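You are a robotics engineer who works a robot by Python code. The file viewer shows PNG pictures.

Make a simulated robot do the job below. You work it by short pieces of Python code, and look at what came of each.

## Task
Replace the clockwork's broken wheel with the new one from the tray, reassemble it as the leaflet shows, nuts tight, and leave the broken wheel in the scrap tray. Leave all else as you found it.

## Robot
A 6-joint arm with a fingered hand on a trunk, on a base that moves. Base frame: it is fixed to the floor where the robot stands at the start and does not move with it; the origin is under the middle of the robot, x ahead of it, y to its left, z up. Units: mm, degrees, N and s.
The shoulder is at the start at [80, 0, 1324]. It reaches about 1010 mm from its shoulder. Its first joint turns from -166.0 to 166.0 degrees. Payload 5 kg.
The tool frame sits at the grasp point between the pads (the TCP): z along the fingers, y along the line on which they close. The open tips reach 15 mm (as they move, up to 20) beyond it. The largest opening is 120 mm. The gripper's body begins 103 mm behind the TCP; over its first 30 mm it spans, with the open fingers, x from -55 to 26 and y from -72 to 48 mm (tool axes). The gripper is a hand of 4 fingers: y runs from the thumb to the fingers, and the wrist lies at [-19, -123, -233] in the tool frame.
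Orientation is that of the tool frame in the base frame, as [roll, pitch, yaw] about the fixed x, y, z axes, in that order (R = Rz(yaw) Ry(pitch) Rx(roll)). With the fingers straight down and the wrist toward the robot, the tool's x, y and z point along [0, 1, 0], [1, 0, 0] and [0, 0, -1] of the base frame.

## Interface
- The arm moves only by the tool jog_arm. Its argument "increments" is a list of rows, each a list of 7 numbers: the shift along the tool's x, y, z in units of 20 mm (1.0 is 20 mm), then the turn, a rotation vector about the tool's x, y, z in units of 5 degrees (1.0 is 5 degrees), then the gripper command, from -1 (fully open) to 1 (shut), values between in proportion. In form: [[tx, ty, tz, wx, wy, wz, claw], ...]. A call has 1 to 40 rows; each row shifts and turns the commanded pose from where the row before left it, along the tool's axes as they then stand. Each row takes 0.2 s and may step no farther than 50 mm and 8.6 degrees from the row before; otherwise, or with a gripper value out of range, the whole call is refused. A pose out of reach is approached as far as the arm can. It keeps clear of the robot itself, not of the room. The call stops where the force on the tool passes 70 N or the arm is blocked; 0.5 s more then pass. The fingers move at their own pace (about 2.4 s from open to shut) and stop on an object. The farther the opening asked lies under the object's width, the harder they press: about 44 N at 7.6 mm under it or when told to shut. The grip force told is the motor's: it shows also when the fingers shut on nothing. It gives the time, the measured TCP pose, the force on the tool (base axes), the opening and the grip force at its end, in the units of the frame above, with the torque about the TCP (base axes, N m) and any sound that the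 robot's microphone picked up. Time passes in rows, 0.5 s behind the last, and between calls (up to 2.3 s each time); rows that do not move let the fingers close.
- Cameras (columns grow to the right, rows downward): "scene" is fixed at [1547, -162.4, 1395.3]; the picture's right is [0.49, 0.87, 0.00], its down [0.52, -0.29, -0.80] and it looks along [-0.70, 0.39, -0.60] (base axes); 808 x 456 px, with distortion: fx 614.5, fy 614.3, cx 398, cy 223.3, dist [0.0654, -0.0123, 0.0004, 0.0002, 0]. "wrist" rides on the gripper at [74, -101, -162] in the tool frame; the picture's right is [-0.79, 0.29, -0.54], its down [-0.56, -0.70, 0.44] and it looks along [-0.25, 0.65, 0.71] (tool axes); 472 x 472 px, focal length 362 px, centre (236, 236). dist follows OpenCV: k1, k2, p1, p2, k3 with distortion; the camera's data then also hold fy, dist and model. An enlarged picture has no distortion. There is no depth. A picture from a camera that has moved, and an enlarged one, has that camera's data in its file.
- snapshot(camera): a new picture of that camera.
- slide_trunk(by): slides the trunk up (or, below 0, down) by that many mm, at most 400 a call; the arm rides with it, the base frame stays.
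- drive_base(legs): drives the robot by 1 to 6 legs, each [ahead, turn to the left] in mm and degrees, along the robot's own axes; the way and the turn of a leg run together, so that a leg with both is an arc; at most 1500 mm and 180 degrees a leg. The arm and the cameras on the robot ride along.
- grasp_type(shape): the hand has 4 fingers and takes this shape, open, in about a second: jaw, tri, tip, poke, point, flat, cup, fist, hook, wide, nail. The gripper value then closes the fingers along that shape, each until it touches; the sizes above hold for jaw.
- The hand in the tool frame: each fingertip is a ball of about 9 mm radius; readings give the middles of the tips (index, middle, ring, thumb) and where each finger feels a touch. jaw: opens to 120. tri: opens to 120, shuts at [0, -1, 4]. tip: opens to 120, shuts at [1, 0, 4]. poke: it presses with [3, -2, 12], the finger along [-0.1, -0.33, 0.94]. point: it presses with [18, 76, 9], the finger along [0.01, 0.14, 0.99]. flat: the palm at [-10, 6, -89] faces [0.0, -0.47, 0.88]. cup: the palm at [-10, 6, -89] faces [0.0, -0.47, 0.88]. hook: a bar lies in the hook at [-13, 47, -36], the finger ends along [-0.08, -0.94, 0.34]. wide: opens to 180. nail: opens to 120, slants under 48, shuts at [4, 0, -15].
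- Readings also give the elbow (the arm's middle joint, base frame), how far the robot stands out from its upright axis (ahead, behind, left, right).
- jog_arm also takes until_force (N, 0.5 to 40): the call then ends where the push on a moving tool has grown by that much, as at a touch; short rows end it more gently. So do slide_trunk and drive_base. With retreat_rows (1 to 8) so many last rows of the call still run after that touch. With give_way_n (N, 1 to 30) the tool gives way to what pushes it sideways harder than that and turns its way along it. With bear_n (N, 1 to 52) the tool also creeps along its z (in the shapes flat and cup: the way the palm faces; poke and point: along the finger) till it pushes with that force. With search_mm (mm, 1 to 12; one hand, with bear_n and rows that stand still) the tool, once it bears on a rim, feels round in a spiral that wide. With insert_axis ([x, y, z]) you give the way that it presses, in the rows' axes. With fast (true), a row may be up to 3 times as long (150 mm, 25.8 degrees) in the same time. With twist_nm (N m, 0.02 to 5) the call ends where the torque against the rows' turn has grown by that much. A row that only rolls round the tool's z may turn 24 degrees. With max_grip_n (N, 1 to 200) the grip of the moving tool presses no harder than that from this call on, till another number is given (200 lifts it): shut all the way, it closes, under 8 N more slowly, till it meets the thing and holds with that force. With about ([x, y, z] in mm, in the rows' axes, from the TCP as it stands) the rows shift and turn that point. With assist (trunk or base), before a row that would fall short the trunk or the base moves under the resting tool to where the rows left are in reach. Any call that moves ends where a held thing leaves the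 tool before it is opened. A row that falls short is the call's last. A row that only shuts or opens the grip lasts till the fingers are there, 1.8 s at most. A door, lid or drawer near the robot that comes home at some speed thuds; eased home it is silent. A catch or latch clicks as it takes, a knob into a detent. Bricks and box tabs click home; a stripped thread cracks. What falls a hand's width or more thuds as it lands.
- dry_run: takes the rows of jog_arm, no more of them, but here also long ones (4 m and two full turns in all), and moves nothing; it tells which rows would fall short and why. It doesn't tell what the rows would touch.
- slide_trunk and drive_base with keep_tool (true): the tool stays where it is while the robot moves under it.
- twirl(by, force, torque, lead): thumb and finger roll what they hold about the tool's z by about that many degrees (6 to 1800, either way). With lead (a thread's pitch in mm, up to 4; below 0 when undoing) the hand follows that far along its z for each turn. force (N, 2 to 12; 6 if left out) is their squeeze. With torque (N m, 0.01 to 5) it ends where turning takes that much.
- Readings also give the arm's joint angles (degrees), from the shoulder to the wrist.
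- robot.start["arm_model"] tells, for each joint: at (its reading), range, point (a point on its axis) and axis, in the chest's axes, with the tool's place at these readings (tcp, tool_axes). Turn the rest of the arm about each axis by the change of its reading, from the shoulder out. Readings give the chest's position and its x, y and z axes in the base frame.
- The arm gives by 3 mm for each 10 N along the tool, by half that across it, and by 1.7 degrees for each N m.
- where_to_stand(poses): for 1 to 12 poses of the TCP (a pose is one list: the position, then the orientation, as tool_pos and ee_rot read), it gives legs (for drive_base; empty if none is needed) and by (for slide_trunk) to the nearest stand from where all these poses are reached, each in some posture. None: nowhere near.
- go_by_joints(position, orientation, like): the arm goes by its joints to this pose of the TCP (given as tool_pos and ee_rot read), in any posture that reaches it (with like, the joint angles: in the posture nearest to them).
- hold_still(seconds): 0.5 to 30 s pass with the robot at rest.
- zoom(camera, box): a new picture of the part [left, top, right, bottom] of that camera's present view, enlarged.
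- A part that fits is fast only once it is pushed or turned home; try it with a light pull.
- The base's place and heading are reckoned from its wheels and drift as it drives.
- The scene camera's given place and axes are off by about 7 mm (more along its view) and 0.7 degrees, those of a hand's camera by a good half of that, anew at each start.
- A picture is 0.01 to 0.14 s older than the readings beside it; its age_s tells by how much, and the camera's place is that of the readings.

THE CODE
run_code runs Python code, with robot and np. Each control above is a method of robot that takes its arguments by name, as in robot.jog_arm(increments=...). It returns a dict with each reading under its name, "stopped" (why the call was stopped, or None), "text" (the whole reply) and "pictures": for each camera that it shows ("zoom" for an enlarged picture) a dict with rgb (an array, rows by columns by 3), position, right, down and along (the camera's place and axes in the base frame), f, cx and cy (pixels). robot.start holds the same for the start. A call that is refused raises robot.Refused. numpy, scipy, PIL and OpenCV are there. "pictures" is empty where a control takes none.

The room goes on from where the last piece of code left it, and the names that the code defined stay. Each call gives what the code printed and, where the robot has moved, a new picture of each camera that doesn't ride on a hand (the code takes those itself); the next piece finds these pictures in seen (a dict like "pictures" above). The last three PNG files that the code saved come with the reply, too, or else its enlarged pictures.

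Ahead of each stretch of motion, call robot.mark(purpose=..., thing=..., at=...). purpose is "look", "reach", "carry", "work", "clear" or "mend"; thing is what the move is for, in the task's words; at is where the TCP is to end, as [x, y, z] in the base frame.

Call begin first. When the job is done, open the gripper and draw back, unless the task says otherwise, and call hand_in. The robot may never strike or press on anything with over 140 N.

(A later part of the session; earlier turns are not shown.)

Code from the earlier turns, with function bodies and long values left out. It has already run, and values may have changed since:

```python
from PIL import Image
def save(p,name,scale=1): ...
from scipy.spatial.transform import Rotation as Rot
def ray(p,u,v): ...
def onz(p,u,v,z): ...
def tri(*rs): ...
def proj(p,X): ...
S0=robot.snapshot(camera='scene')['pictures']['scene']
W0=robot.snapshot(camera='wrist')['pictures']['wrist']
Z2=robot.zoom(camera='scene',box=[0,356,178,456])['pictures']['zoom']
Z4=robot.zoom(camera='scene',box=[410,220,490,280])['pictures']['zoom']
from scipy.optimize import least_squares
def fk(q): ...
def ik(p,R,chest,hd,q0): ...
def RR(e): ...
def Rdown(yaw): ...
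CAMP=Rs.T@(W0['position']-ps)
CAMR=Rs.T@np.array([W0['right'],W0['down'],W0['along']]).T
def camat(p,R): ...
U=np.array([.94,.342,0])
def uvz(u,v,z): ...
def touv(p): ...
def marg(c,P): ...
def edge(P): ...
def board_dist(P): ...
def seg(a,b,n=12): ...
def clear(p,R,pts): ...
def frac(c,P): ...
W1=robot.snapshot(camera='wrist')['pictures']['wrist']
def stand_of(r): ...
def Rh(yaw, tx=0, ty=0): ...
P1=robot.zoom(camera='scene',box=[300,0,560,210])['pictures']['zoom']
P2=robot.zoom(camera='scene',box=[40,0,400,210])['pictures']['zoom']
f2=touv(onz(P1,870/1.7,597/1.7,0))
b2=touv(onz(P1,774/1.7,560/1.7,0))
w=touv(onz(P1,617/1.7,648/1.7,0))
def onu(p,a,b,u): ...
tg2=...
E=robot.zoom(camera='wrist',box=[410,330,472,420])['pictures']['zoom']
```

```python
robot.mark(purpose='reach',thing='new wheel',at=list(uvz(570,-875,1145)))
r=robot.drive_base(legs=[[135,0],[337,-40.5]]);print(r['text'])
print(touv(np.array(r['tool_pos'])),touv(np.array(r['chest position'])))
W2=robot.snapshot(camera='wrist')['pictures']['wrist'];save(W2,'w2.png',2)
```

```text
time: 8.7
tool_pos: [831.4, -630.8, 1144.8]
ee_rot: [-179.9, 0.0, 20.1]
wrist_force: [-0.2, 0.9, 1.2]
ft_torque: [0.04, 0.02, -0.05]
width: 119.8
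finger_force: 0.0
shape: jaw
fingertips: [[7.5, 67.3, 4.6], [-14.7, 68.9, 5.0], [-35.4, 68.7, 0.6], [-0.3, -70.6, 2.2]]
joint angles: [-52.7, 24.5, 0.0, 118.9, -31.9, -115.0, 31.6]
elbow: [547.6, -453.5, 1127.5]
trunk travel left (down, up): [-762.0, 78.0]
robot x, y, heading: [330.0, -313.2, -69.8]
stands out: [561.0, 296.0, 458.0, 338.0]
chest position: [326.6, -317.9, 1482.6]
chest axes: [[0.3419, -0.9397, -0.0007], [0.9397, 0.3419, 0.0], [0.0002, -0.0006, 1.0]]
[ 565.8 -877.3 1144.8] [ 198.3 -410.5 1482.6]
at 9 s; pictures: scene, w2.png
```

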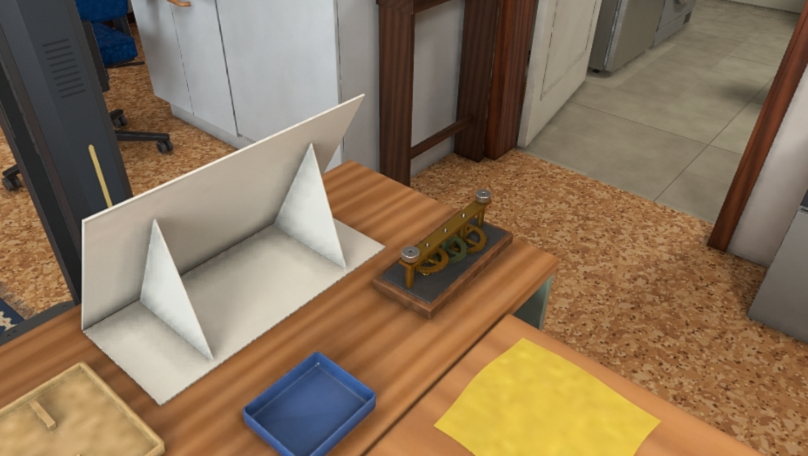

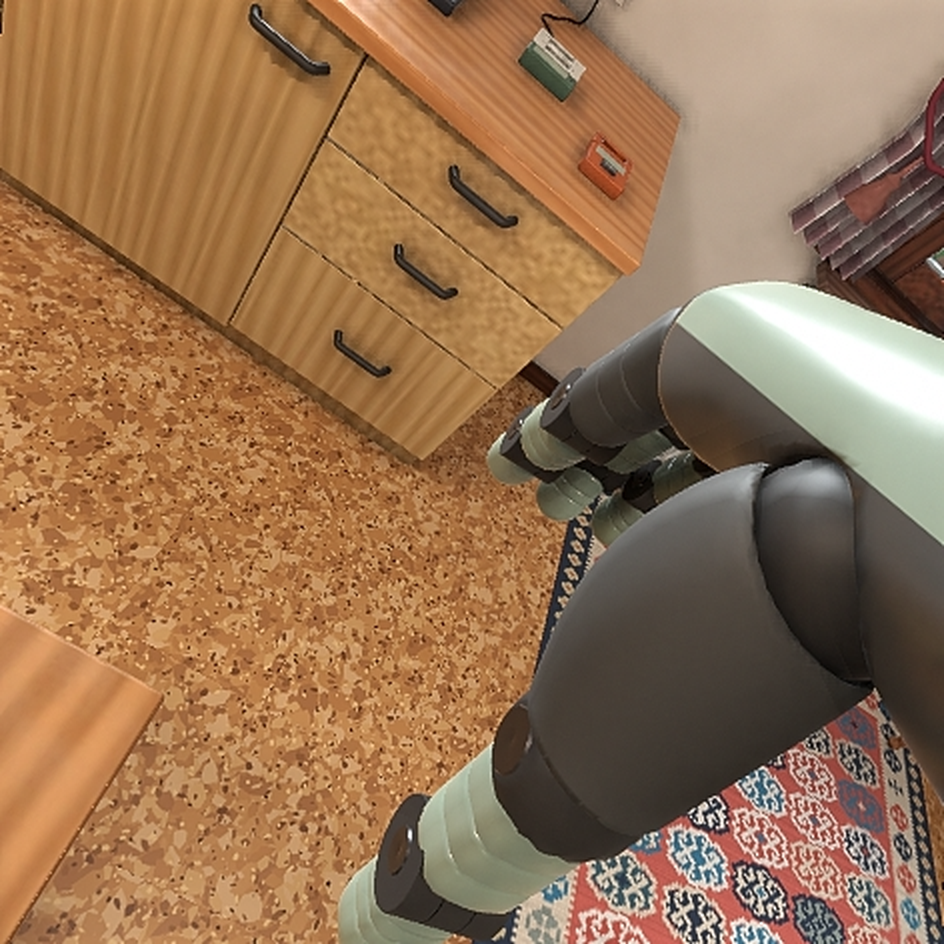

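```python
from scipy.spatial.transform import Slerp
ST={'r':r,'g':-1.0}
def upd(r):
    ST['r']=r;return r
def pose():
    return np.array(ST['r']['tool_pos'],float),RR(ST['r']['ee_rot'])
def brief(r,t=''):
    print(t,'stop:',r['stopped'],'| uvz',touv(np.array(r['tool_pos'])),'rot',r['ee_rot'],'F',r['wrist_force'],'T',r['ft_torque'],'w',r['width'],'gf',r['finger_force'])
def dense(wps,blend=0):
    p0,R0=pose();P=[p0]+[np.array(w[0],float) for w in wps];Rs_=[R0]+[w[1] for w in wps]
    pts=[];rots=[]
    for i in range(len(P)-1):
        ang=np.degrees(Rot.from_matrix(Rs_[i].T@Rs_[i+1]).magnitude());n=max(2,int(max(np.linalg.norm(P[i+1]-P[i]),ang*5)))
        t=np.linspace(0,1,n,endpoint=False);pts+=list(P[i]+t[:,None]*(P[i+1]-P[i]))
        rots+=list(Slerp([0,1],Rot.from_matrix([Rs_[i],Rs_[i+1]]))(t).as_matrix())
    pts.append(P[-1]);rots.append(Rs_[-1]);pts=np.array(pts)
    if blend:
        q=pts.copy();N=len(pts)
        for i in range(N):
            k=min(blend,i,N-1-i);q[i]=pts[i-k:i+k+1].mean(0)
        pts=q
    return pts,rots
def plan(wps,step=40,g=None,blend=0,ease=True):
    pts,rots=dense(wps,blend)
    d=[0]+[max(np.linalg.norm(pts[i+1]-pts[i])/step,np.degrees(Rot.from_matrix(rots[i].T@rots[i+1]).magnitude())/7.5) for i in range(len(pts)-1)]
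    s=np.cumsum(d);L=s[-1]
    if ease and L>1.5:
        n=int(np.ceil(L+1.1));w=np.ones(n);w[0]=.5;w[-1]=.4
    else: n=max(1,int(np.ceil(L)));w=np.ones(n)
    ss=np.cumsum(w)/w.sum()*L
    poses=[]
    for x in ss:
        i=min(max(np.searchsorted(s,x),1),len(s)-1);a=0 if s[i]==s[i-1] else min(1,(x-s[i-1])/(s[i]-s[i-1]))
        poses.append((pts[i-1]+a*(pts[i]-pts[i-1]),rots[i-1]@Rot.from_rotvec(a*Rot.from_matrix(rots[i-1].T@rots[i]).as_rotvec()).as_matrix()))
    poses[-1]=(pts[-1],rots[-1])
    p,R=pose();rows=[];g=ST['g'] if g is None else g
    for pp,Rn in poses:
        rows.append([float(x) for x in np.r_[R.T@(pp-p)/20,np.degrees(Rot.from_matrix(R.T@Rn).as_rotvec())/5,g]]);p,R=pp,Rn
    return rows,poses
def check(poses):
    r=ST['r'];ch=np.array(r['chest position']);hd=r['robot x, y, heading'][2];q=np.array(r['joint angles']);o=[]
    for p,R in poses:
        q,e,pts=ik(p,R,ch,hd,q);o.append((round(e),round(clear(p,R,pts)),int(q[3]),int(q[5])))
    print('err,clear,elbow,wrist',o)
def go(wps,step=40,g=None,blend=0,ease=True,**kw):
    rows,poses=plan(wps,step,g,blend,ease)
    if g is not None: ST['g']=g
    r=upd(robot.jog_arm(increments=rows,**kw));brief(r);return r
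def wsnap(name=None,sc=2):
    p=robot.snapshot(camera='wrist')['pictures']['wrist']
    if name: save(p,name,sc)
    return p
def zm(cam,box,name=None,sc=1.5):
    p=robot.zoom(camera=cam,box=[int(round(b)) for b in box])['pictures']['zoom']
    if name: save(p,name,sc)
    return p
H=uvz(700,-790,960);c=camat(H,Rh(0));print([proj(c,uvz(u,v,745)).round() for u in (712,905) for v in (-535,-871)],[proj(c,uvz(860,v,760)).round() for v in (-600,-700,-800)])
robot.mark(purpose='reach',thing='new wheel',at=list(H))
r=upd(robot.slide_trunk(by=-100));brief(r)
rows,poses=plan([(H,Rh(0))]);check(poses);print(robot.dry_run(increments=rows)['text'])
```

```text
[array([-149.,  218.]), array([188., 400.]), array([ 14., 108.]), array([240., 263.])] [array([ 43., 156.]), array([121., 208.]), array([191., 255.])]
 stop: None | uvz [ 566.6 -876.  1046.2] rot [-180.0, 0.0, 20.1] F [0.9, 0.0, 0.0] T [0.04, 0.0, -0.01] w 119.8 gf 0.1
err,clear,elbow,wrist [(0, 337, 119, -113), (0, 325, 119, -111), (0, 315, 120, -108), (0, 306, 120, -106), (0, 300, 119, -104), (0, 295, 118, -102), (0, 291, 117, -100), (0, 288, 116, -98), (0, 286, 114, -97), (0, 276, 112, -96), (0, 266, 109, -95), (0, 256, 106, -95), (0, 246, 103, -95), (0, 242, 102, -95)]
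every row is in reach
fingertips at the last pose, as now bent (base frame): [[990.0, -474.0, 955.0], [998.0, -494.0, 954.0], [1006.0, -515.0, 959.0], [863.0, -528.0, 957.0]]
at 10 s; pictures: scene
```

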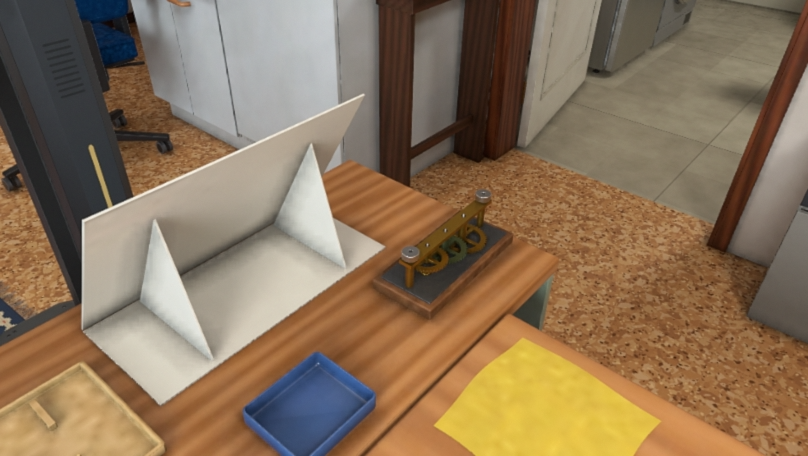

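```python
r=go([(H,Rh(0))],g=-0.3)
W3=wsnap('w3.png')
print(r['fingertips'])
```

```text
stop: None | uvz [ 699.7 -791.6  957.4] rot [180.0, 0.0, 109.9] F [0.4, -0.3, 0.3] T [0.0, 0.0, -0.03] w 78.0 gf 0.0
[[7.8, 47.4, 5.1], [-13.5, 48.8, 4.5], [-35.9, 49.4, 0.0], [0.4, -48.7, 3.6]]
at 14 s; pictures: scene, w3.png
```

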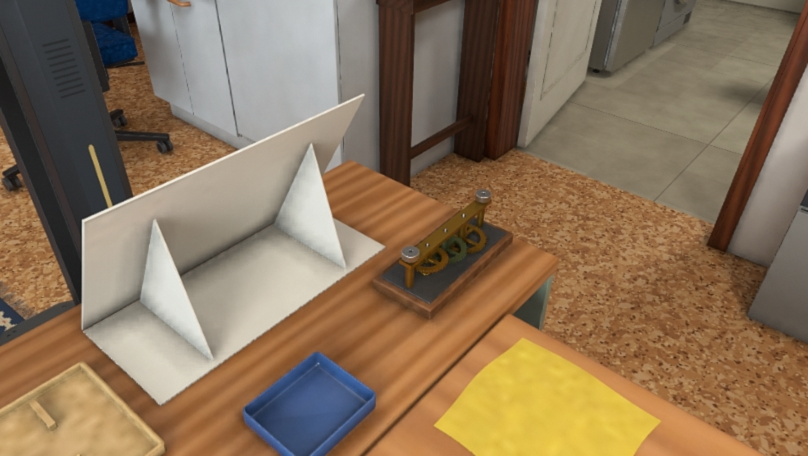

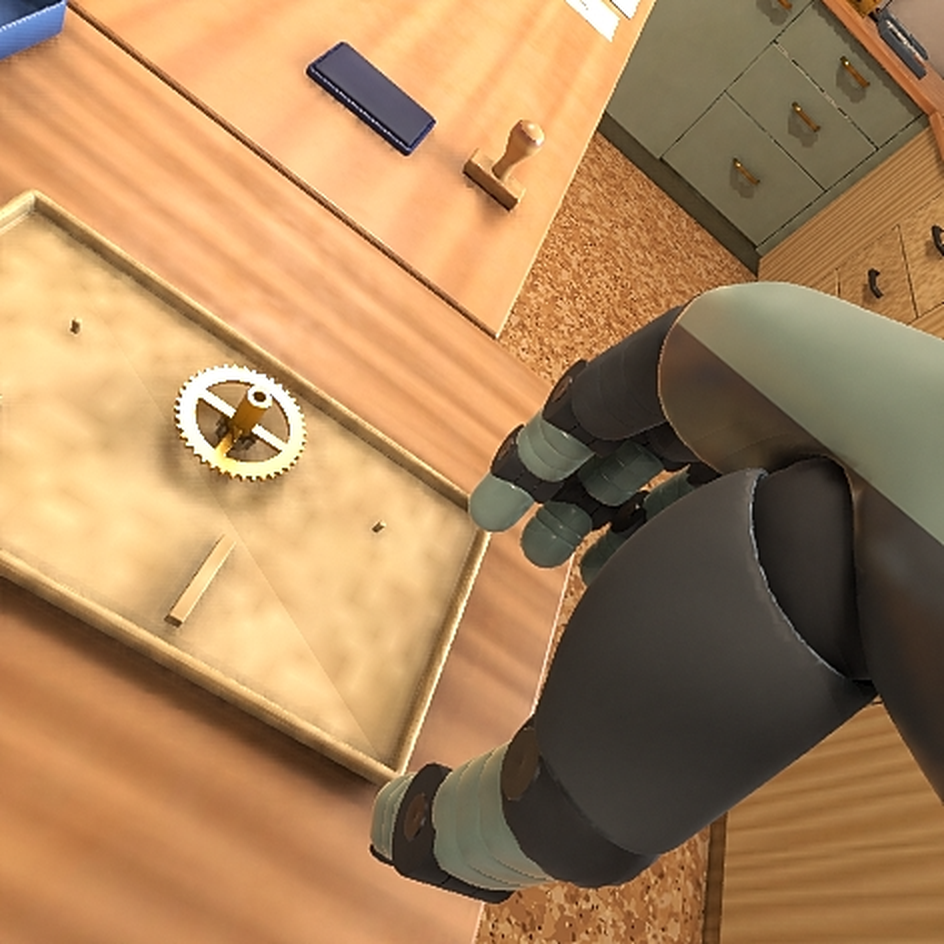

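```python
N1=zm('wrist',[80,170,165,255],'n1.png',2)
N2=zm('wrist',[170,245,210,285],'n2.png',1.5)
print('peg',tri(ray(Z2,360,441),ray(W3,76/2,322/2)))
print('tray corner',tri(ray(Z2,733,398),ray(W3,32/2,190/2)))
print('peg2',touv(onz(W3,382/2,523/2,752)),'peg1',touv(onz(W3,76/2,322/2,752)))
for z in (780,790,800): print(touv(onz(W3,259/2,397/2,z)))
```

```text
peg (array([1005.3, -273.3,  759. ]), [0.3, 0.3])
tray corner (array([1038.6, -187.7,  758.2]), [0.3, 0.3])
peg2 [ 856.2 -805.3  752. ] peg1 [ 856.4 -598.7  752. ]
[ 862.8 -701.9  780. ]
[ 855.1 -702.3  790. ]
[ 847.4 -702.7  800. ]
at 14 s; pictures: n1.png, n2.png
```

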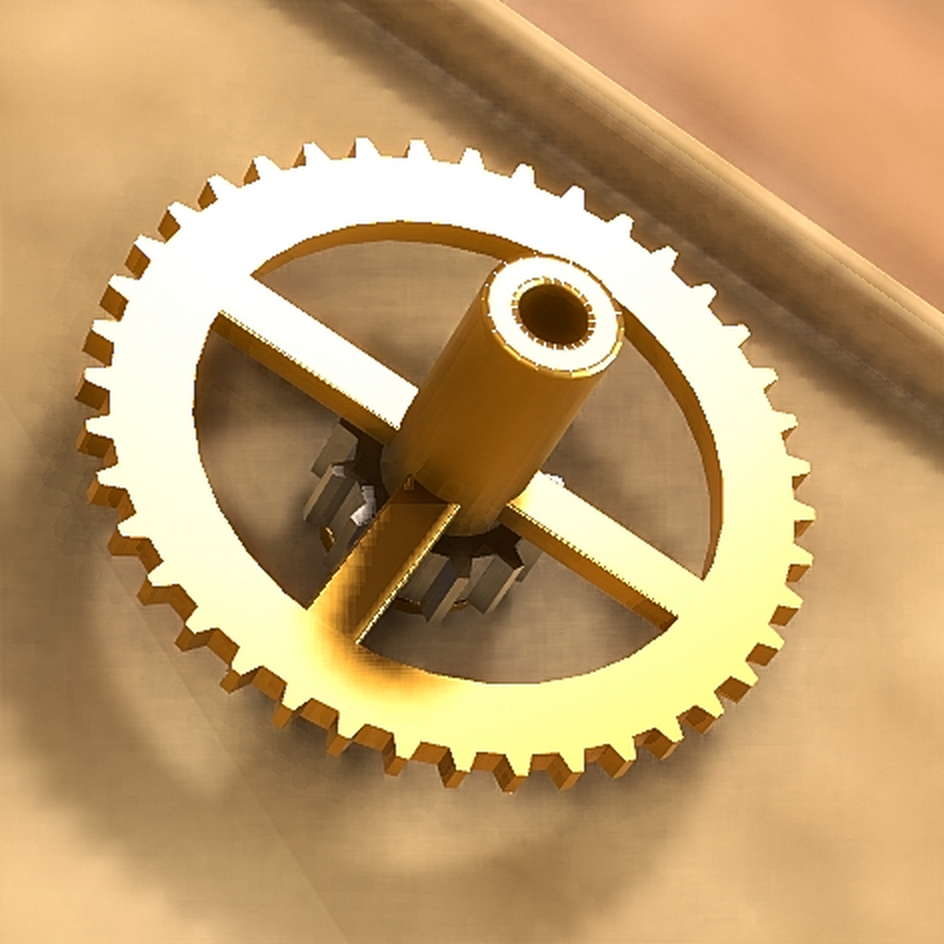

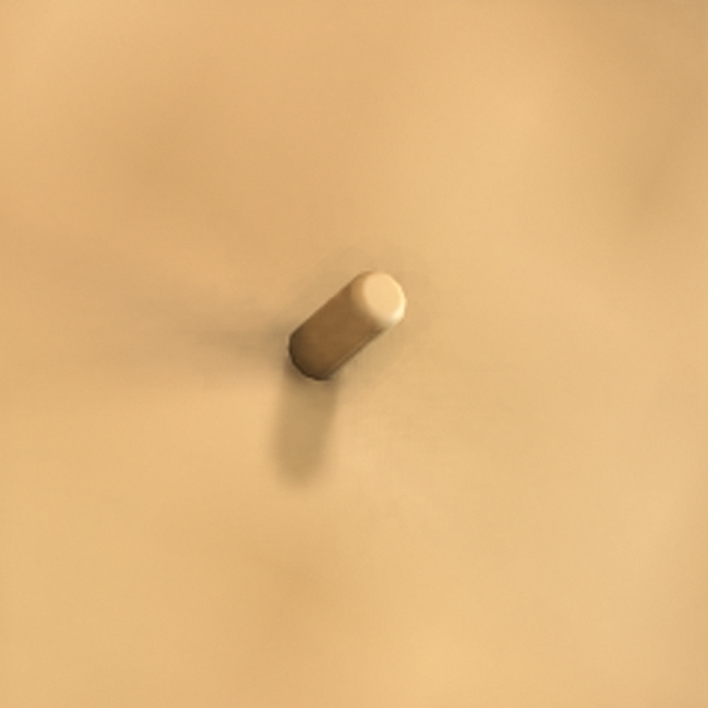

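```python
def onvert(p,a,b,xy):
    o,d=ray(p,a,b);t=((np.array(xy[:2])-o[:2])@d[:2])/(d[:2]@d[:2]);return o+d*t
top=onz(N1,553/2,315/2,795);print(touv(top),'disc',touv(onvert(N1,452/2,452/2,top)))
print('hub dia',np.linalg.norm(onz(N1,484/2,296/2,795)-onz(N1,622/2,334/2,795)),'bore',np.linalg.norm(onz(N1,518/2,303/2,795)-onz(N1,588/2,324/2,795)),'wheel',np.linalg.norm(onz(N1,90/2,322/2,768)-onz(N1,806/2,598/2,768)))
pt=onz(N2,380/1.5,298/1.5,758);print(touv(pt),touv(onvert(N2,317/1.5,350/1.5,pt)))
robot.mark(purpose='reach',thing='new wheel',at=list(top+[0,0,-14]))
r=upd(robot.grasp_type(shape='tri'));ST['g']=-1;print(r['fingertips'])
H2=top+[0,0,35]
rows,poses=plan([(H2,Rh(0))]);check(poses+[(top+[0,0,-15],Rh(0))])
r=go([(H2,Rh(0))],g=0.3,step=35);print(r['fingertips'])
W4=wsnap('w4.png')
```

```text
[ 851.6 -702.7  795. ] disc [ 851.5 -701.6  766.5]
hub dia 13.737896478790448 bore 6.988570008682869 wheel 75.49163743232421
[ 852.  -804.6  758. ] [ 852.  -804.5  748.3]
[[11.1, 67.9, 4.1], [-10.8, 67.9, 4.5], [-33.7, -9.2, -58.8], [-0.5, -69.5, 2.2]]
err,clear,elbow,wrist [(0, 233, 100, -92), (0, 214, 95, -87), (0, 198, 90, -83), (0, 169, 85, -78), (0, 139, 79, -72), (0, 111, 71, -67), (0, 101, 68, -64), (0, 95, 59, -56)]
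 stop: None | uvz [ 849.5 -701.4  831. ] rot [179.9, -0.3, 110.3] F [-0.1, -0.3, 1.0] T [0.03, -0.05, 0.0] w 37.4 gf 0.0
[[10.3, 27.6, 4.6], [-11.5, 27.4, 5.3], [-32.8, -7.6, -66.0], [0.9, -26.6, 2.8]]
at 17 s; pictures: scene, w4.png
```

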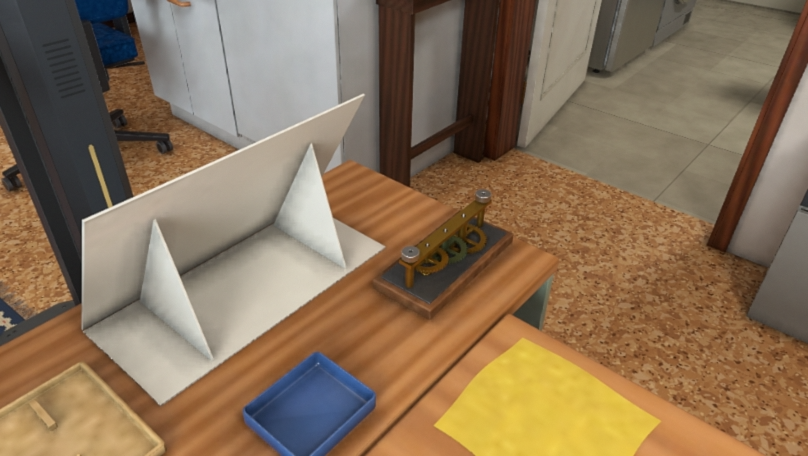

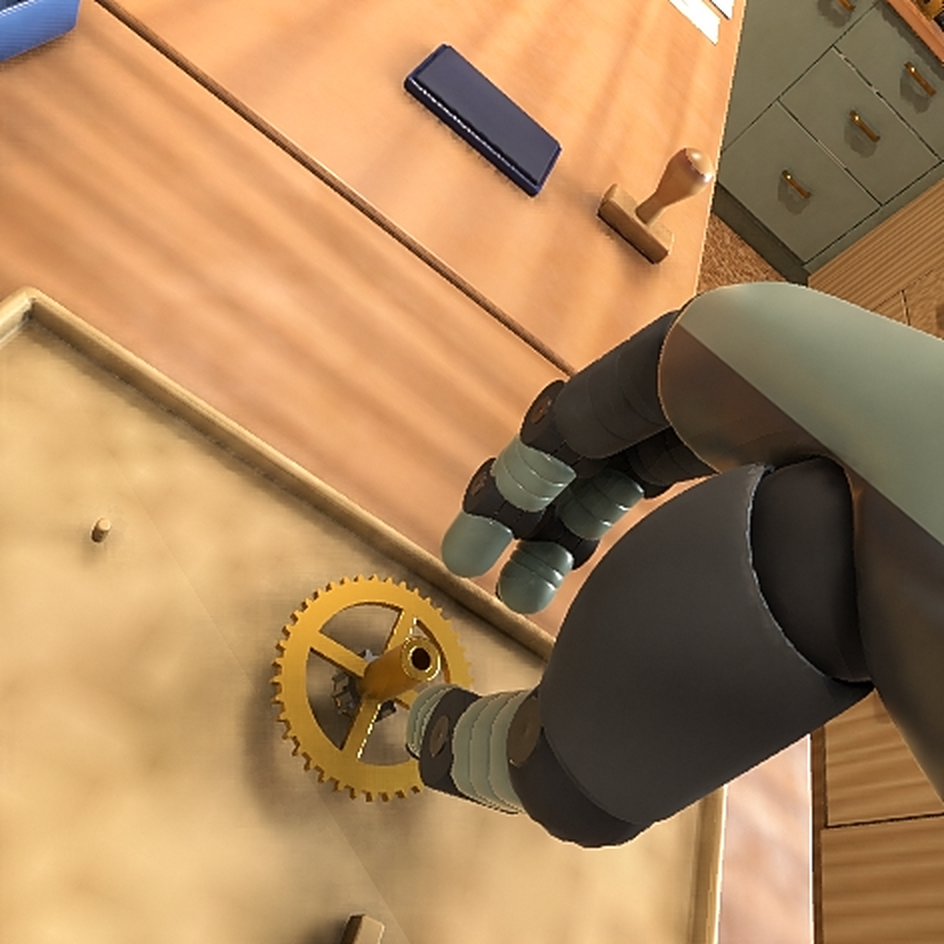

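```python
from PIL import ImageDraw
def over(p,name,circles=(),pts=(),sc=2):
    im=Image.fromarray(p['rgb']);im=im.resize((int(im.width*sc),int(im.height*sc)),Image.LANCZOS);d=ImageDraw.Draw(im)
    for X,rad in circles:
        X=np.array(X);v=X-p['position'];v/=np.linalg.norm(v);a=np.cross(v,[.3,.2,1]);a/=np.linalg.norm(a);b=np.cross(v,a)
        L=[tuple((proj(p,X+rad*(a*np.cos(t)+b*np.sin(t))))*sc) for t in np.linspace(0,6.3,50)];d.line(L,fill=(255,0,0))
    for X in pts:
        a,b=proj(p,X)*sc;d.line([a-6,b,a+6,b],fill=(0,255,255));d.line([a,b-6,a,b+6],fill=(0,255,255))
    im.save(name)
def tips(r=None):
    r=r or ST['r'];return [np.array(r['tool_pos'])+RR(r['ee_rot'])@np.array(t) for t in r['fingertips']]
N3=zm('wrist',[180,240,310,390])
over(N3,'o.png',[(t,9) for t in tips()],[top],sc=2.2)
print(tri(ray(N1,553/2,315/2),ray(W4,420/2,657/2)),top)
print('peg',tri(ray(W3,76/2,322/2),ray(W4,103/2,525/2)))
```

```text
(array([1038.4, -369.8,  797.5]), [0.1, 0.1]) [1040.2 -369.1  795. ]
peg (array([1004.6, -274.3,  760.5]), [0.0, 0.0])
at 17 s; pictures: o.png
```

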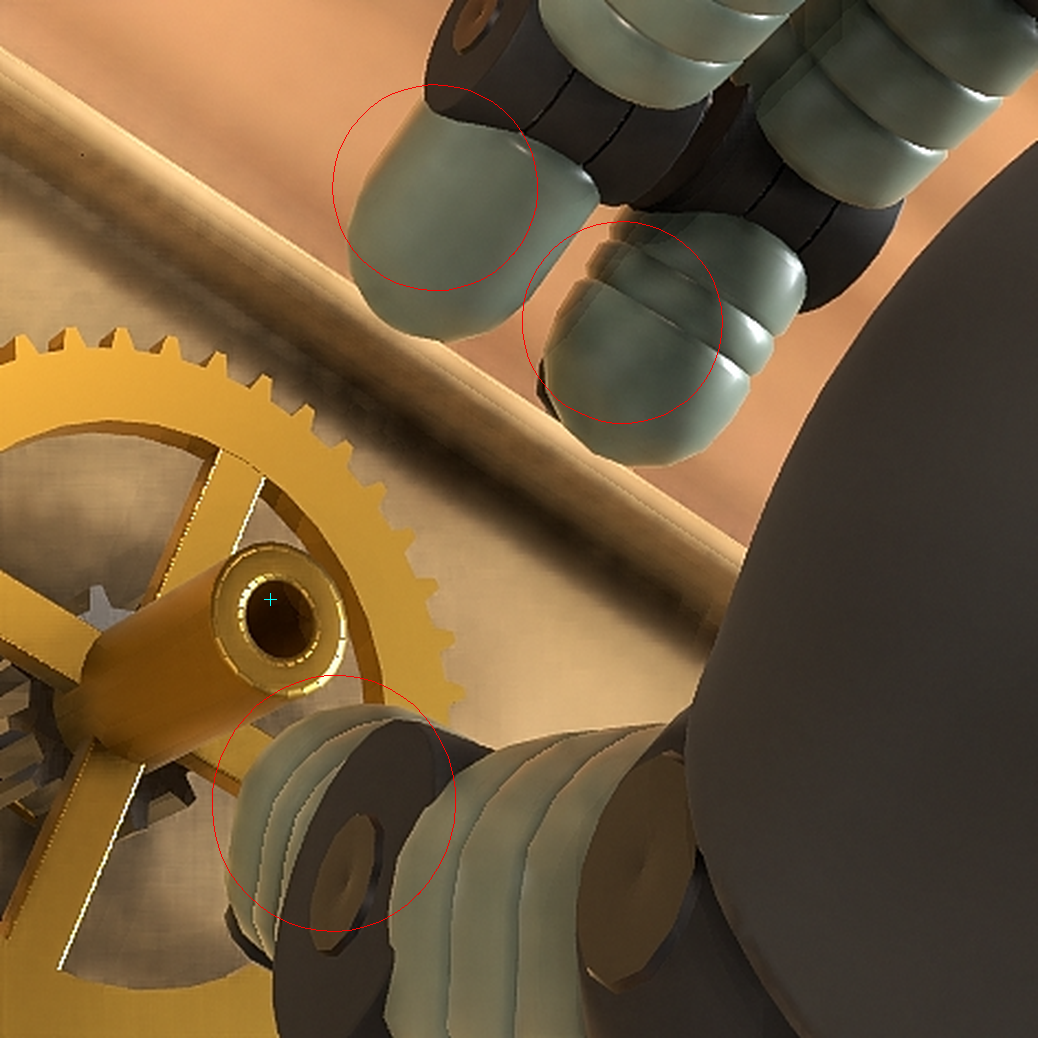

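```python
DC=np.array([3.26,2.16,-0.82])
def fixw(p):
    q=dict(p);C=np.array([p['right'],p['down'],p['along']]).T;R=C@CAMR.T
    q['position']=np.array(p['position'])+R@DC;return q
hub,e=tri(ray(fixw(N1),553/2,315/2),ray(fixw(W4),420/2,657/2));print(hub,touv(hub),e)
R=Rh(0);Gp=hub+R@np.array([0.5,-2.2,8])
r=go([(Gp,R)],step=15)
print(touv(Gp),r['fingertips'])
N4=fixw(zm('wrist',[180,240,310,390]))
over(N4,'o.png',[(t,9) for t in tips()],[hub],sc=2.2)
```

```text
[1039.3 -366.   798.4] [ 851.7 -699.5  798.4] [0.1, 0.1]
 stop: None | uvz [ 849.3 -699.4  790.8] rot [180.0, 0.5, 109.9] F [-0.4, 0.6, 0.5] T [-0.04, -0.03, -0.03] w 40.9 gf 0.1
[ 849.5 -699.   790.4] [[11.8, 29.1, 4.9], [-10.4, 30.0, 5.1], [-32.8, -7.6, -66.0], [-0.3, -30.8, 3.6]]
at 18 s; pictures: scene, o.png
```

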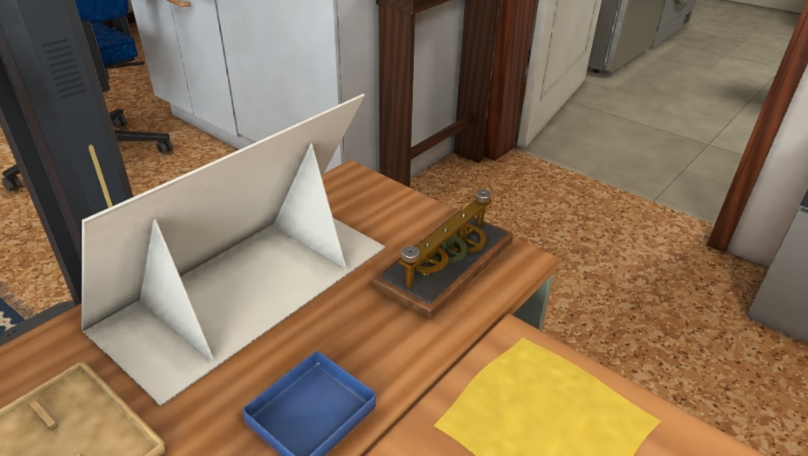

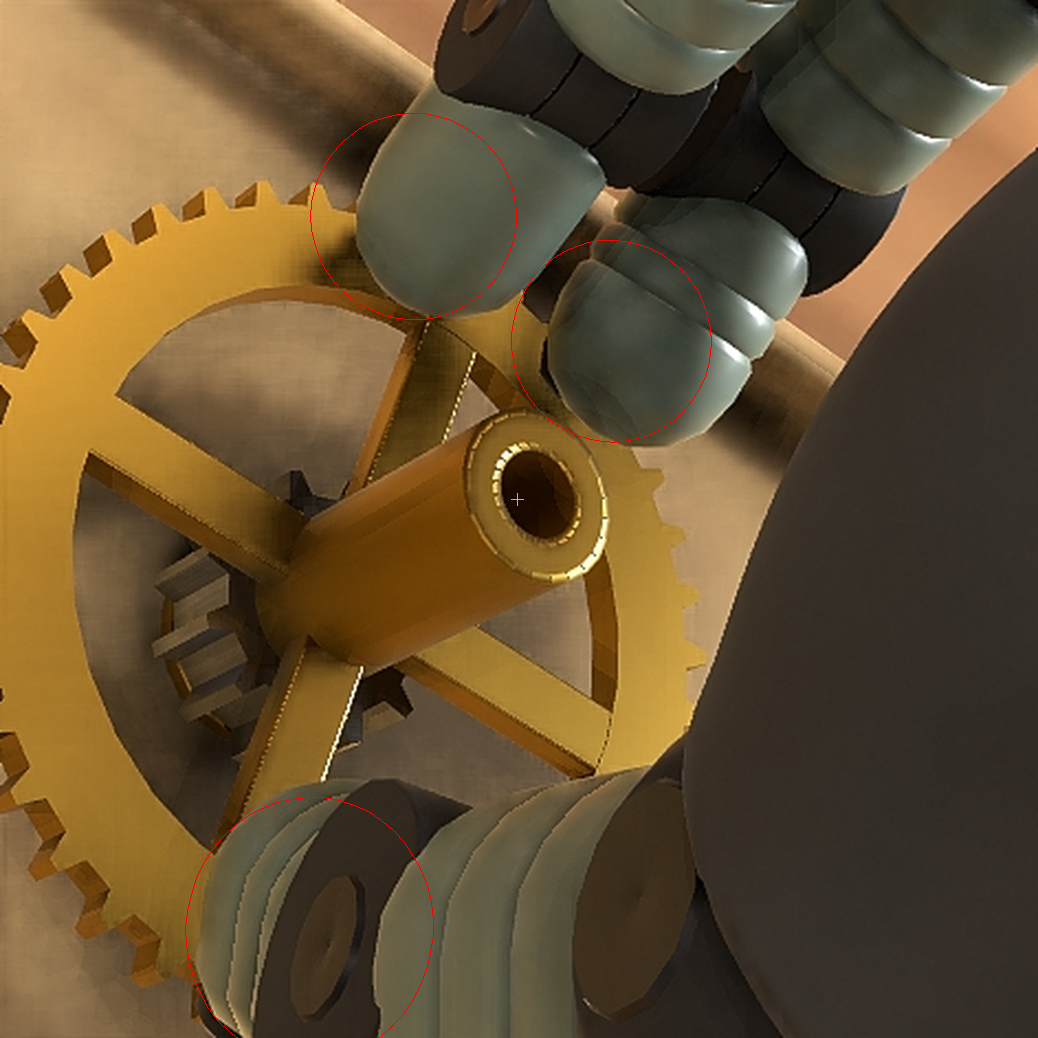

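```python
for i in range(3):
    s=robot.snapshot(camera='wrist');p=s['pictures']['wrist']
    R=RR(s['ee_rot']);print(s['time'],touv(np.array(s['tool_pos'])),s['ee_rot'],s['fingertips'],s['width'],R.T@(p['position']-s['tool_pos']),np.round(R.T@p['along'],3).tolist())
print(s['text'])
```

```text
Traceback (most recent call last):
  File "code25", line 4, in <module>
    R=RR(s['ee_rot']);print(s['time'],touv(np.array(s['tool_pos'])),s['ee_rot'],s['fingertips'],s['width'],R.T@(p['position']-s['tool_pos']),np.round(R.T@p['along'],3).tolist())
         ~^^^^^^^^^^
KeyError: 'ee_rot'
at 18 s; pictures: none, as the robot has not moved
```

```python
print(s.keys(),s['text'])
def tool_of(p):
    C=np.array([p['right'],p['down'],p['along']]).T;R=C@CAMR.T
    return np.array(p['position'])-R@CAMP,R
for i in range(2):
    p=wsnap();t,R=tool_of(p);print(touv(t),Rot.from_matrix(R).as_euler('xyz',degrees=True))
for i in range(2):
    r=upd(robot.hold_still(seconds=0.5));brief(r);print(r['fingertips'])
    p=wsnap();t,R=tool_of(p);print(touv(t),Rot.from_matrix(R).as_euler('xyz',degrees=True))
for p in (W0,W1,W2,W3,W4,N3):
    t,R=tool_of(p);print(t,touv(t),Rot.from_matrix(R).as_euler('xyz',degrees=True))
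```

```text
dict_keys(['stopped', 'text', 'taken', 'pictures']) taken
[ 850.  -699.1  791.5] [-180.     0.5  109.8]
[ 850.  -699.1  791.5] [-180.     0.5  109.8]
 stop: None | uvz [ 849.5 -699.4  791. ] rot [180.0, 0.5, 109.9] F [-0.1, 0.1, -0.3] T [0.02, 0.03, -0.04] w 40.9 gf 0.0
[[11.8, 29.1, 4.9], [-10.4, 30.0, 5.1], [-32.8, -7.6, -66.0], [-0.3, -30.8, 3.6]]
[ 850.2 -699.   791.6] [180.    0.5 109.7]
 stop: None | uvz [ 849.5 -699.4  790.9] rot [180.0, 0.5, 109.9] F [-0.4, 0.5, 0.8] T [0.0, -0.02, 0.05] w 40.9 gf 0.1
[[11.8, 29.1, 4.9], [-10.4, 30.0, 5.1], [-32.8, -7.6, -66.0], [-0.3, -30.8, 3.6]]
[ 850.1 -699.   791.6] [180.    0.5 109.7]
[467.9 368.5 984.8] [565.8 186.4 984.8] [179.9  -0.   90. ]
[ 589.    89.8 1145.2] [ 584.4 -117.  1145.2] [180.   -0.   60.5]
[ 831.9 -631.4 1145.7] [ 566.1 -878.1 1145.7] [-180.    -0.1   20.1]
[ 927.5 -502.8  959.2] [ 699.9 -789.8  959.2] [-180.    -0.1  109.8]
[1036.1 -366.9  830.8] [ 848.4 -699.2  830.8] [179.9  -0.2 110.2]
[1036.1 -366.9  830.8] [ 848.4 -699.2  830.8] [179.9  -0.2 110.2]
at 19 s; pictures: scene
```

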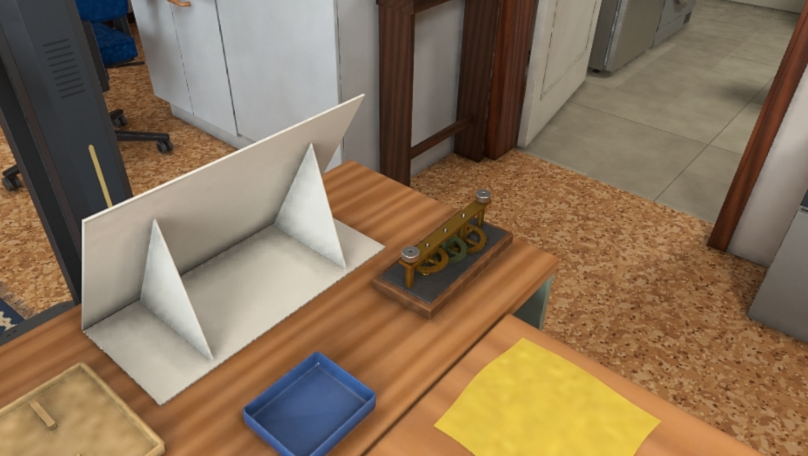

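```python
def tcam(p,dc=None):
    q=dict(p);q['position']=CAMP+(DC if dc is None else dc);q['right'],q['down'],q['along']=CAMR.T;return q
obs=[(N3,(451,238),(11,27.6,4.7)),(N3,(642,365),(-11,27.6,5.1)),(N4,(460,215),(11,29.6,4.7)),(N4,(650,345),(-11,29.6,5.1))]
def f(x):
    dc=CAMR[:,0]*x[0]+CAMR[:,1]*x[1]
    return np.concatenate([proj(tcam(p,dc),X)*2.2-np.array(px) for p,px,X in obs])
s=least_squares(f,[0,0]);DC=CAMR[:,0]*s.x[0]+CAMR[:,1]*s.x[1];print(s.x,DC,s.fun)
a=ray(tcam(N4),537/2.2,495/2.2);b=ray(tcam(N3),279/2.2,619/2.2)
print(tri(a,(b[0]+np.array([-1.3,-0.7,-40.2]),b[1])))
for z in (-10,-8,-6,-4): print(onz(tcam(N4),537/2.2,495/2.2,z))
```

```text
[-4.2 -4.6] [5.9 2.  0.2] [ 1.  -4.8  1.6  1.  -1.4  0.7 -1.1  3.2]
(array([ 0.6,  2.4, -6.3]), [0.4, 0.4])
[  2.7   0.2 -10. ]
[ 1.7  1.5 -8. ]
[ 0.7  2.8 -6. ]
[-0.3  4.1 -4. ]
at 19 s; pictures: none, as the robot has not moved
```

```python
def rows(lst,g=None,**kw):
    g=ST['g'] if g is None else g;ST['g']=g
    inc=[[x[0]/20,x[1]/20,x[2]/20]+([a/5 for a in x[3:6]] if len(x)>3 else [0,0,0])+[g] for x in lst]
    r=upd(robot.jog_arm(increments=[[float(a) for a in i] for i in inc],**kw));brief(r);return r
r=rows([(0,0,0)],g=1,max_grip_n=18);print(r['text'])
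N5=zm('wrist',[180,240,310,390],'o.png',2.2)
```

```text
stop: None | uvz [ 849.3 -699.3  790.7] rot [180.0, 0.5, 109.9] F [-0.1, 0.3, 0.1] T [-0.01, 0.02, -0.01] w 3.8 gf 12.7
time: 21.5
tool_pos: [1036.9, -366.7, 790.7]
ee_rot: [180.0, 0.5, 109.9]
wrist_force: [-0.1, 0.3, 0.1]
mean force: [0.13, -0.08, -0.01]
ft_torque: [-0.01, 0.02, -0.01]
width: 3.8
finger_force: 12.7
shape: tri
fingertips: [[11.3, 10.3, 5.0], [-12.0, 4.5, 2.8], [-33.7, -8.3, -71.8], [0.0, -11.6, 1.8]]
touch: [[6.3, 6.1, 5.0], [-4.6, 2.9, 3.7], -, [2.1, -4.0, 2.4]]
joint angles: [-66.6, 29.5, 0.0, 62.9, 15.9, -58.6, -27.6]
elbow: [587.8, -404.0, 1047.9]
joints allow a turn about the tool's z of: [100.0, -40.0]
trunk travel left (down, up): [-662.0, 178.0]
robot x, y, heading: [330.0, -313.2, -69.8]
stands out: [363.0, 296.0, 708.0, 338.0]
chest position: [326.1, -315.5, 1383.2]
chest axes: [[0.3419, -0.9397, 0.0], [0.9397, 0.3419, -0.0002], [0.0002, 0.0001, 1.0]]
at 21 s; pictures: scene, o.png
```

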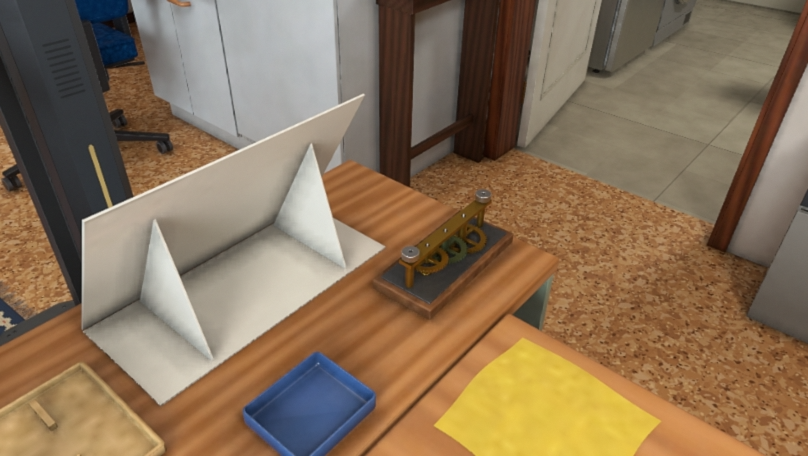

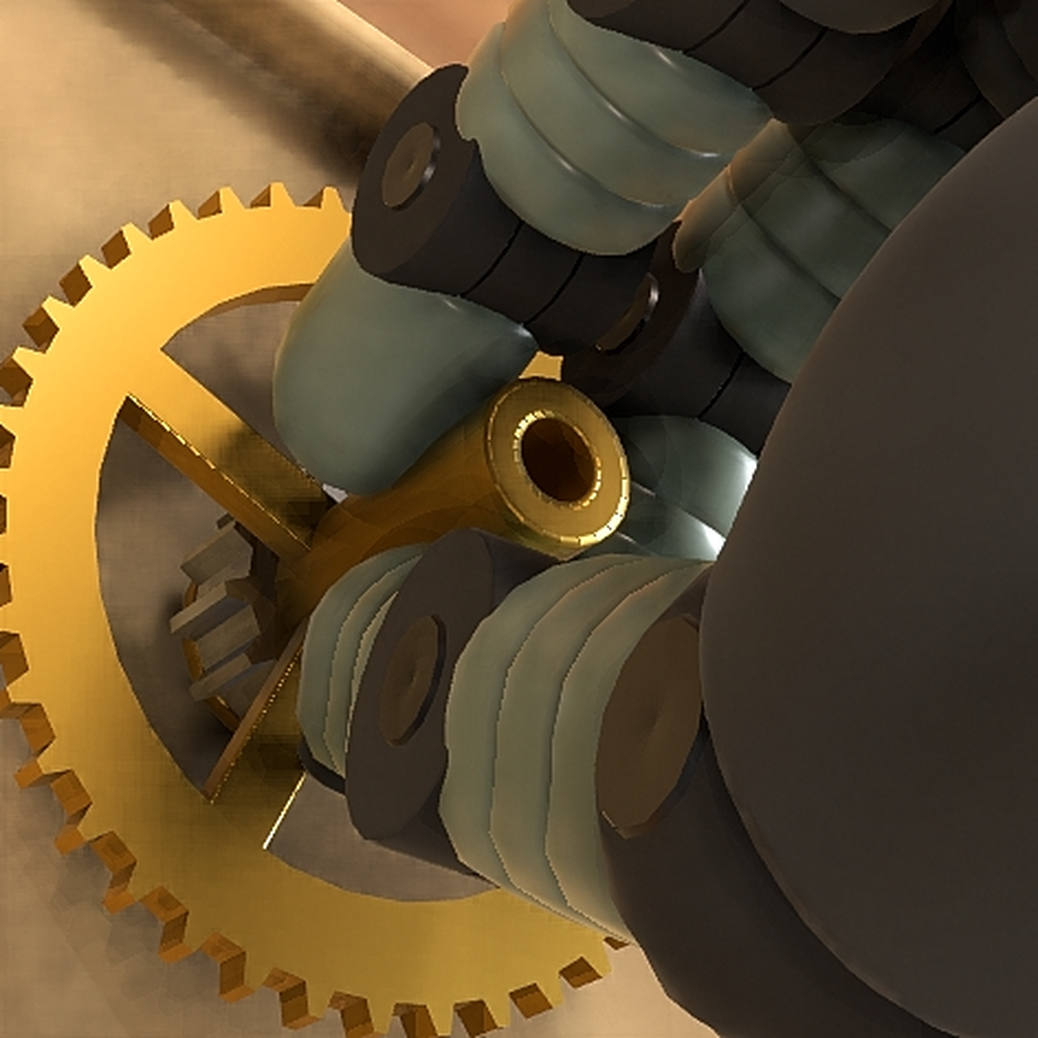

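```python
tg3=[('nutA',uvz(962,-147,830),(-150,-120,-90)),('nutB',uvz(958,46,830),(-135,-120,-90,-60)),('w1up',uvz(961,-108,880),(-120,-90)),('bridge',uvz(960,-50,815),(-180,)),('bridgeup',uvz(960,-50,850),(-180,)),
 ('scrap',uvz(1000,-386,795),(-105,-90)),('Q',uvz(1035,-250,785),(-120,-90)),('Q2',uvz(945,-250,785),(-120,-90)),('P',uvz(778,15,760),(-90,)),('Pn',uvz(850,15,760),(-90,)),('Pup',uvz(850,15,860),(-90,-135))]
for us,vs,hd,dz in [(930,450,-90,60),(930,450,-90,140),(900,440,-80,100),(1000,450,-90,140),(1000,450,-90,60)]:
    ch=uvz(us,vs,1323+dz);s=f'{us,vs,hd,dz}\n'
    for n,p,ys in tg3:
        s+='  '+n
        for yaw in ys:
            R=Rh(yaw);q,e,pts=ik(p,R,ch,20+hd,[0,30,0,70,0,-70,0])
            s+=f' {yaw}:{clear(p,R,pts):.0f}(e{q[3]:.0f},w{q[5]:.0f})' if e<1 else f' {yaw}:X'
    print(s)
C1=uvz(198+120,-410-430,950)
rows_,poses=plan([(pose()[0]+[0,0,45],pose()[1]),(uvz(760,-730,900),Rh(-15)),(C1,Rh(-85))],blend=30);check(poses)
```

```text
(930, 450, -90, 60)
  nutA -150:94(e96,w-97) -120:89(e105,w-81) -90:78(e107,w-74)  nutB -135:138(e128,w-94) -120:134(e130,w-83) -90:128(e132,w-71) -60:125(e129,w-81)  w1up -120:70(e117,w-90) -90:68(e120,w-83)  bridge -180:X  bridgeup -180:X  scrap -105:134(e39,w-49) -90:111(e41,w-46)  Q -120:176(e75,w-71) -90:138(e80,w-62)  Q2 -120:98(e80,w-69) -90:59(e82,w-62)  P -90:30(e112,w-69)  Pn -90:64(e116,w-64)  Pup -90:34(e131,w-81) -135:46(e131,w-87)
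(930, 450, -90, 140)
  nutA -150:94(e84,w-86) -120:89(e93,w-69) -90:78(e96,w-60)  nutB -135:138(e115,w-83) -120:134(e118,w-71) -90:128(e119,w-57) -60:125(e116,w-69)  w1up -120:70(e107,w-78) -90:68(e109,w-69)  bridge -180:111(e87,w-106)  bridgeup -180:96(e93,w-110)  scrap -105:X -90:X  Q -120:176(e59,w-59) -90:140(e65,w-48)  Q2 -120:98(e64,w-56) -90:59(e67,w-48)  P -90:30(e98,w-57)  Pn -90:64(e102,w-51)  Pup -90:34(e119,w-67) -135:46(e119,w-74)
(900, 440, -80, 100)
  nutA -150:94(e91,w-93) -120:89(e100,w-76) -90:78(e103,w-67)  nutB -135:138(e122,w-91) -120:134(e124,w-79) -90:128(e127,w-63) -60:125(e124,w-73)  w1up -120:70(e113,w-85) -90:68(e116,w-76)  bridge -180:111(e94,w-112)  bridgeup -180:X  scrap -105:140(e27,w-40) -90:114(e30,w-37)  Q -120:176(e69,w-66) -90:135(e75,w-56)  Q2 -120:98(e74,w-64) -90:59(e77,w-56)  P -90:30(e107,w-62)  Pn -90:64(e111,w-56)  Pup -90:34(e127,w-73) -135:46(e126,w-82)
(1000, 450, -90, 140)
  nutA -150:94(e87,w-82) -120:89(e94,w-66) -90:78(e95,w-61)  nutB -135:138(e117,w-73) -120:134(e119,w-63) -90:128(e119,w-59) -60:125(e114,w-77)  w1up -120:70(e108,w-74) -90:68(e109,w-70)  bridge -180:111(e91,w-101)  bridgeup -180:96(e96,w-105)  scrap -105:X -90:X  Q -120:176(e63,w-56) -90:148(e67,w-48)  Q2 -120:98(e65,w-53) -90:59(e65,w-48)  P -90:30(e92,w-62)  Pn -90:64(e98,w-57)  Pup -90:34(e115,w-72) -135:46(e118,w-69)
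(1000, 450, -90, 60)
  nutA -150:94(e99,w-93) -120:89(e106,w-78) -90:78(e107,w-74)  nutB -135:138(e130,w-85) -120:134(e132,w-76) -90:128(e131,w-73) -60:125(e126,w-89)  w1up -120:70(e119,w-87) -90:68(e119,w-83)  bridge -180:111(e103,w-111)  bridgeup -180:X  scrap -105:140(e42,w-48) -90:116(e42,w-46)  Q -120:176(e79,w-69) -90:147(e82,w-62)  Q2 -120:98(e80,w-66) -90:59(e81,w-62)  P -90:30(e106,w-74)  Pn -90:64(e112,w-69)  Pup -90:34(e127,w-86) -135:46(e130,w-83)
err,clear,elbow,wrist [(0, 94, 66, -61), (0, 104, 75, -68), (0, 122, 85, -73), (0, 143, 93, -78), (0, 165, 100, -81), (0, 186, 107, -84), (0, 207, 113, -86), (0, 227, 118, -88), (0, 249, 122, -89), (0, 274, 127, -91), (0, 300, 130, -92), (0, 326, 134, -93), (0, 351, 136, -94), (0, 378, 139, -95), (0, 405, 140, -96), (0, 433, 142, -97), (0, 445, 142, -97)]
at 21 s; pictures: none, as the robot has not moved
```

```python
robot.mark(purpose='carry',thing='new wheel',at=list(uvz(1035,-250,785)))
r=rows([(0,0,-5),(0,0,-8),(0,0,-12),(0,0,-20)]);print(r['fingertips'],r.get('touch'))
N6=zm('wrist',[150,240,310,420],'o.png',2.2)
if r['stopped'] is None and r['finger_force']>5:
    C1=uvz(198+120,-410-430,930)
    r=go([(uvz(780,-725,890),Rh(-12)),(C1,Rh(-85))],blend=30,step=42)
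    print(r['text'])
```

```text
stop: None | uvz [ 851.2 -699.7  835.1] rot [180.0, 0.5, 109.8] F [-0.2, -0.4, -1.4] T [-0.02, -0.01, 0.01] w 1.9 gf 18.2
[[11.9, 10.5, 5.1], [-12.5, 1.9, 1.9], [-32.8, -4.8, -78.2], [0.6, -8.2, 2.1]] [[7.4, 8.2, 3.9], [-5.3, 4.4, 1.0], None, [1.2, -0.8, 3.2]]
 stop: None | uvz [ 318.8 -839.1  930.4] rot [-179.9, -0.1, 24.9] F [0.6, 0.2, -1.6] T [0.02, 0.0, 0.01] w 0.0 gf 17.9
time: 26.3
tool_pos: [586.3, -679.3, 930.4]
ee_rot: [-179.9, -0.1, 24.9]
wrist_force: [0.6, 0.2, -1.6]
ft_torque: [0.02, 0.0, 0.01]
width: 0.0
finger_force: 17.9
shape: tri
fingertips: [[13.2, 7.2, 5.1], [-12.3, -1.9, 1.7], [-32.8, -4.8, -78.2], [-0.6, -4.1, 1.4]]
touch: [[8.5, 10.2, -2.1], [-5.8, 8.1, -0.8], -, [-2.0, 2.5, 2.3]]
joint angles: [-21.1, -11.0, 0.0, 140.8, -9.6, -93.9, 12.4]
elbow: [330.9, -364.1, 976.3]
joints allow a turn about the tool's z of: [40.0, -70.0]
trunk travel left (down, up): [-662.0, 178.0]
robot x, y, heading: [330.0, -313.2, -69.8]
stands out: [485.0, 296.0, 338.0, 338.0]
chest position: [325.9, -315.4, 1383.2]
chest axes: [[0.3419, -0.9397, 0.0001], [0.9397, 0.3419, 0.0], [0.0, 0.0001, 1.0]]
at 26 s; pictures: scene, o.png
```

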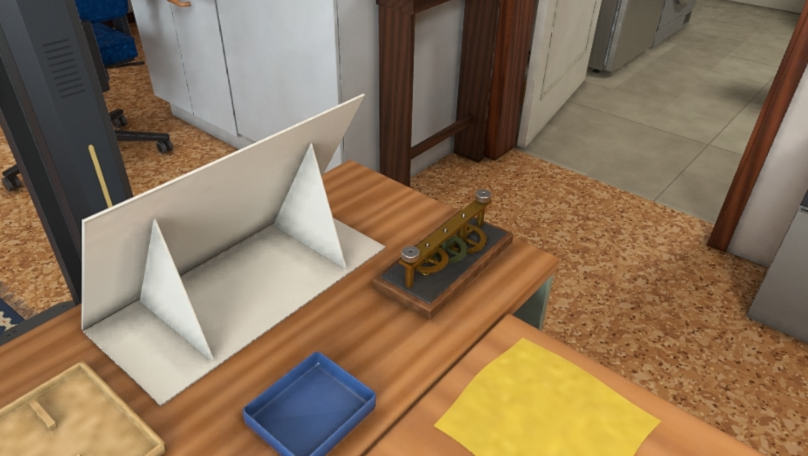

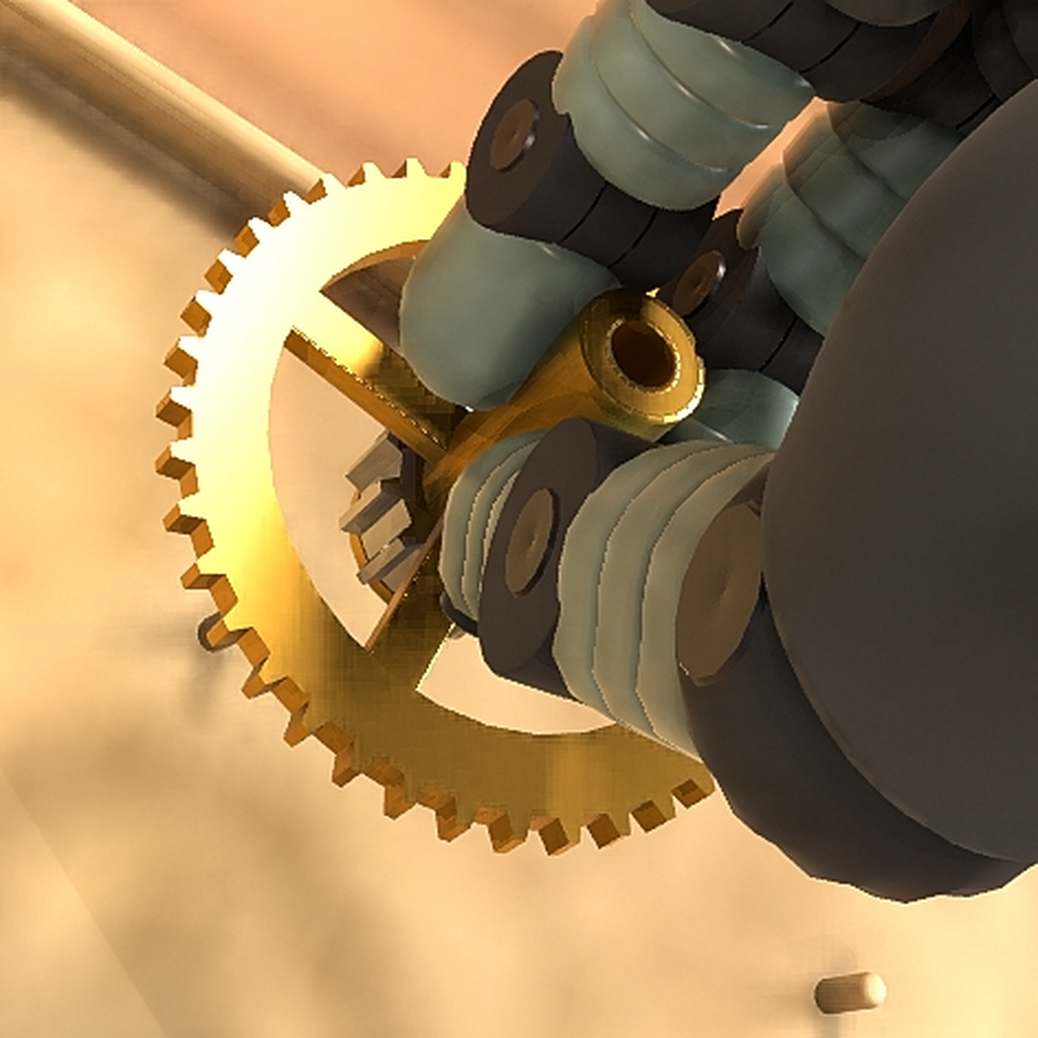

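```python
N7=zm('wrist',[150,240,310,420],'o.png',2.2)
```

```text
at 26 s; pictures: o.png
```

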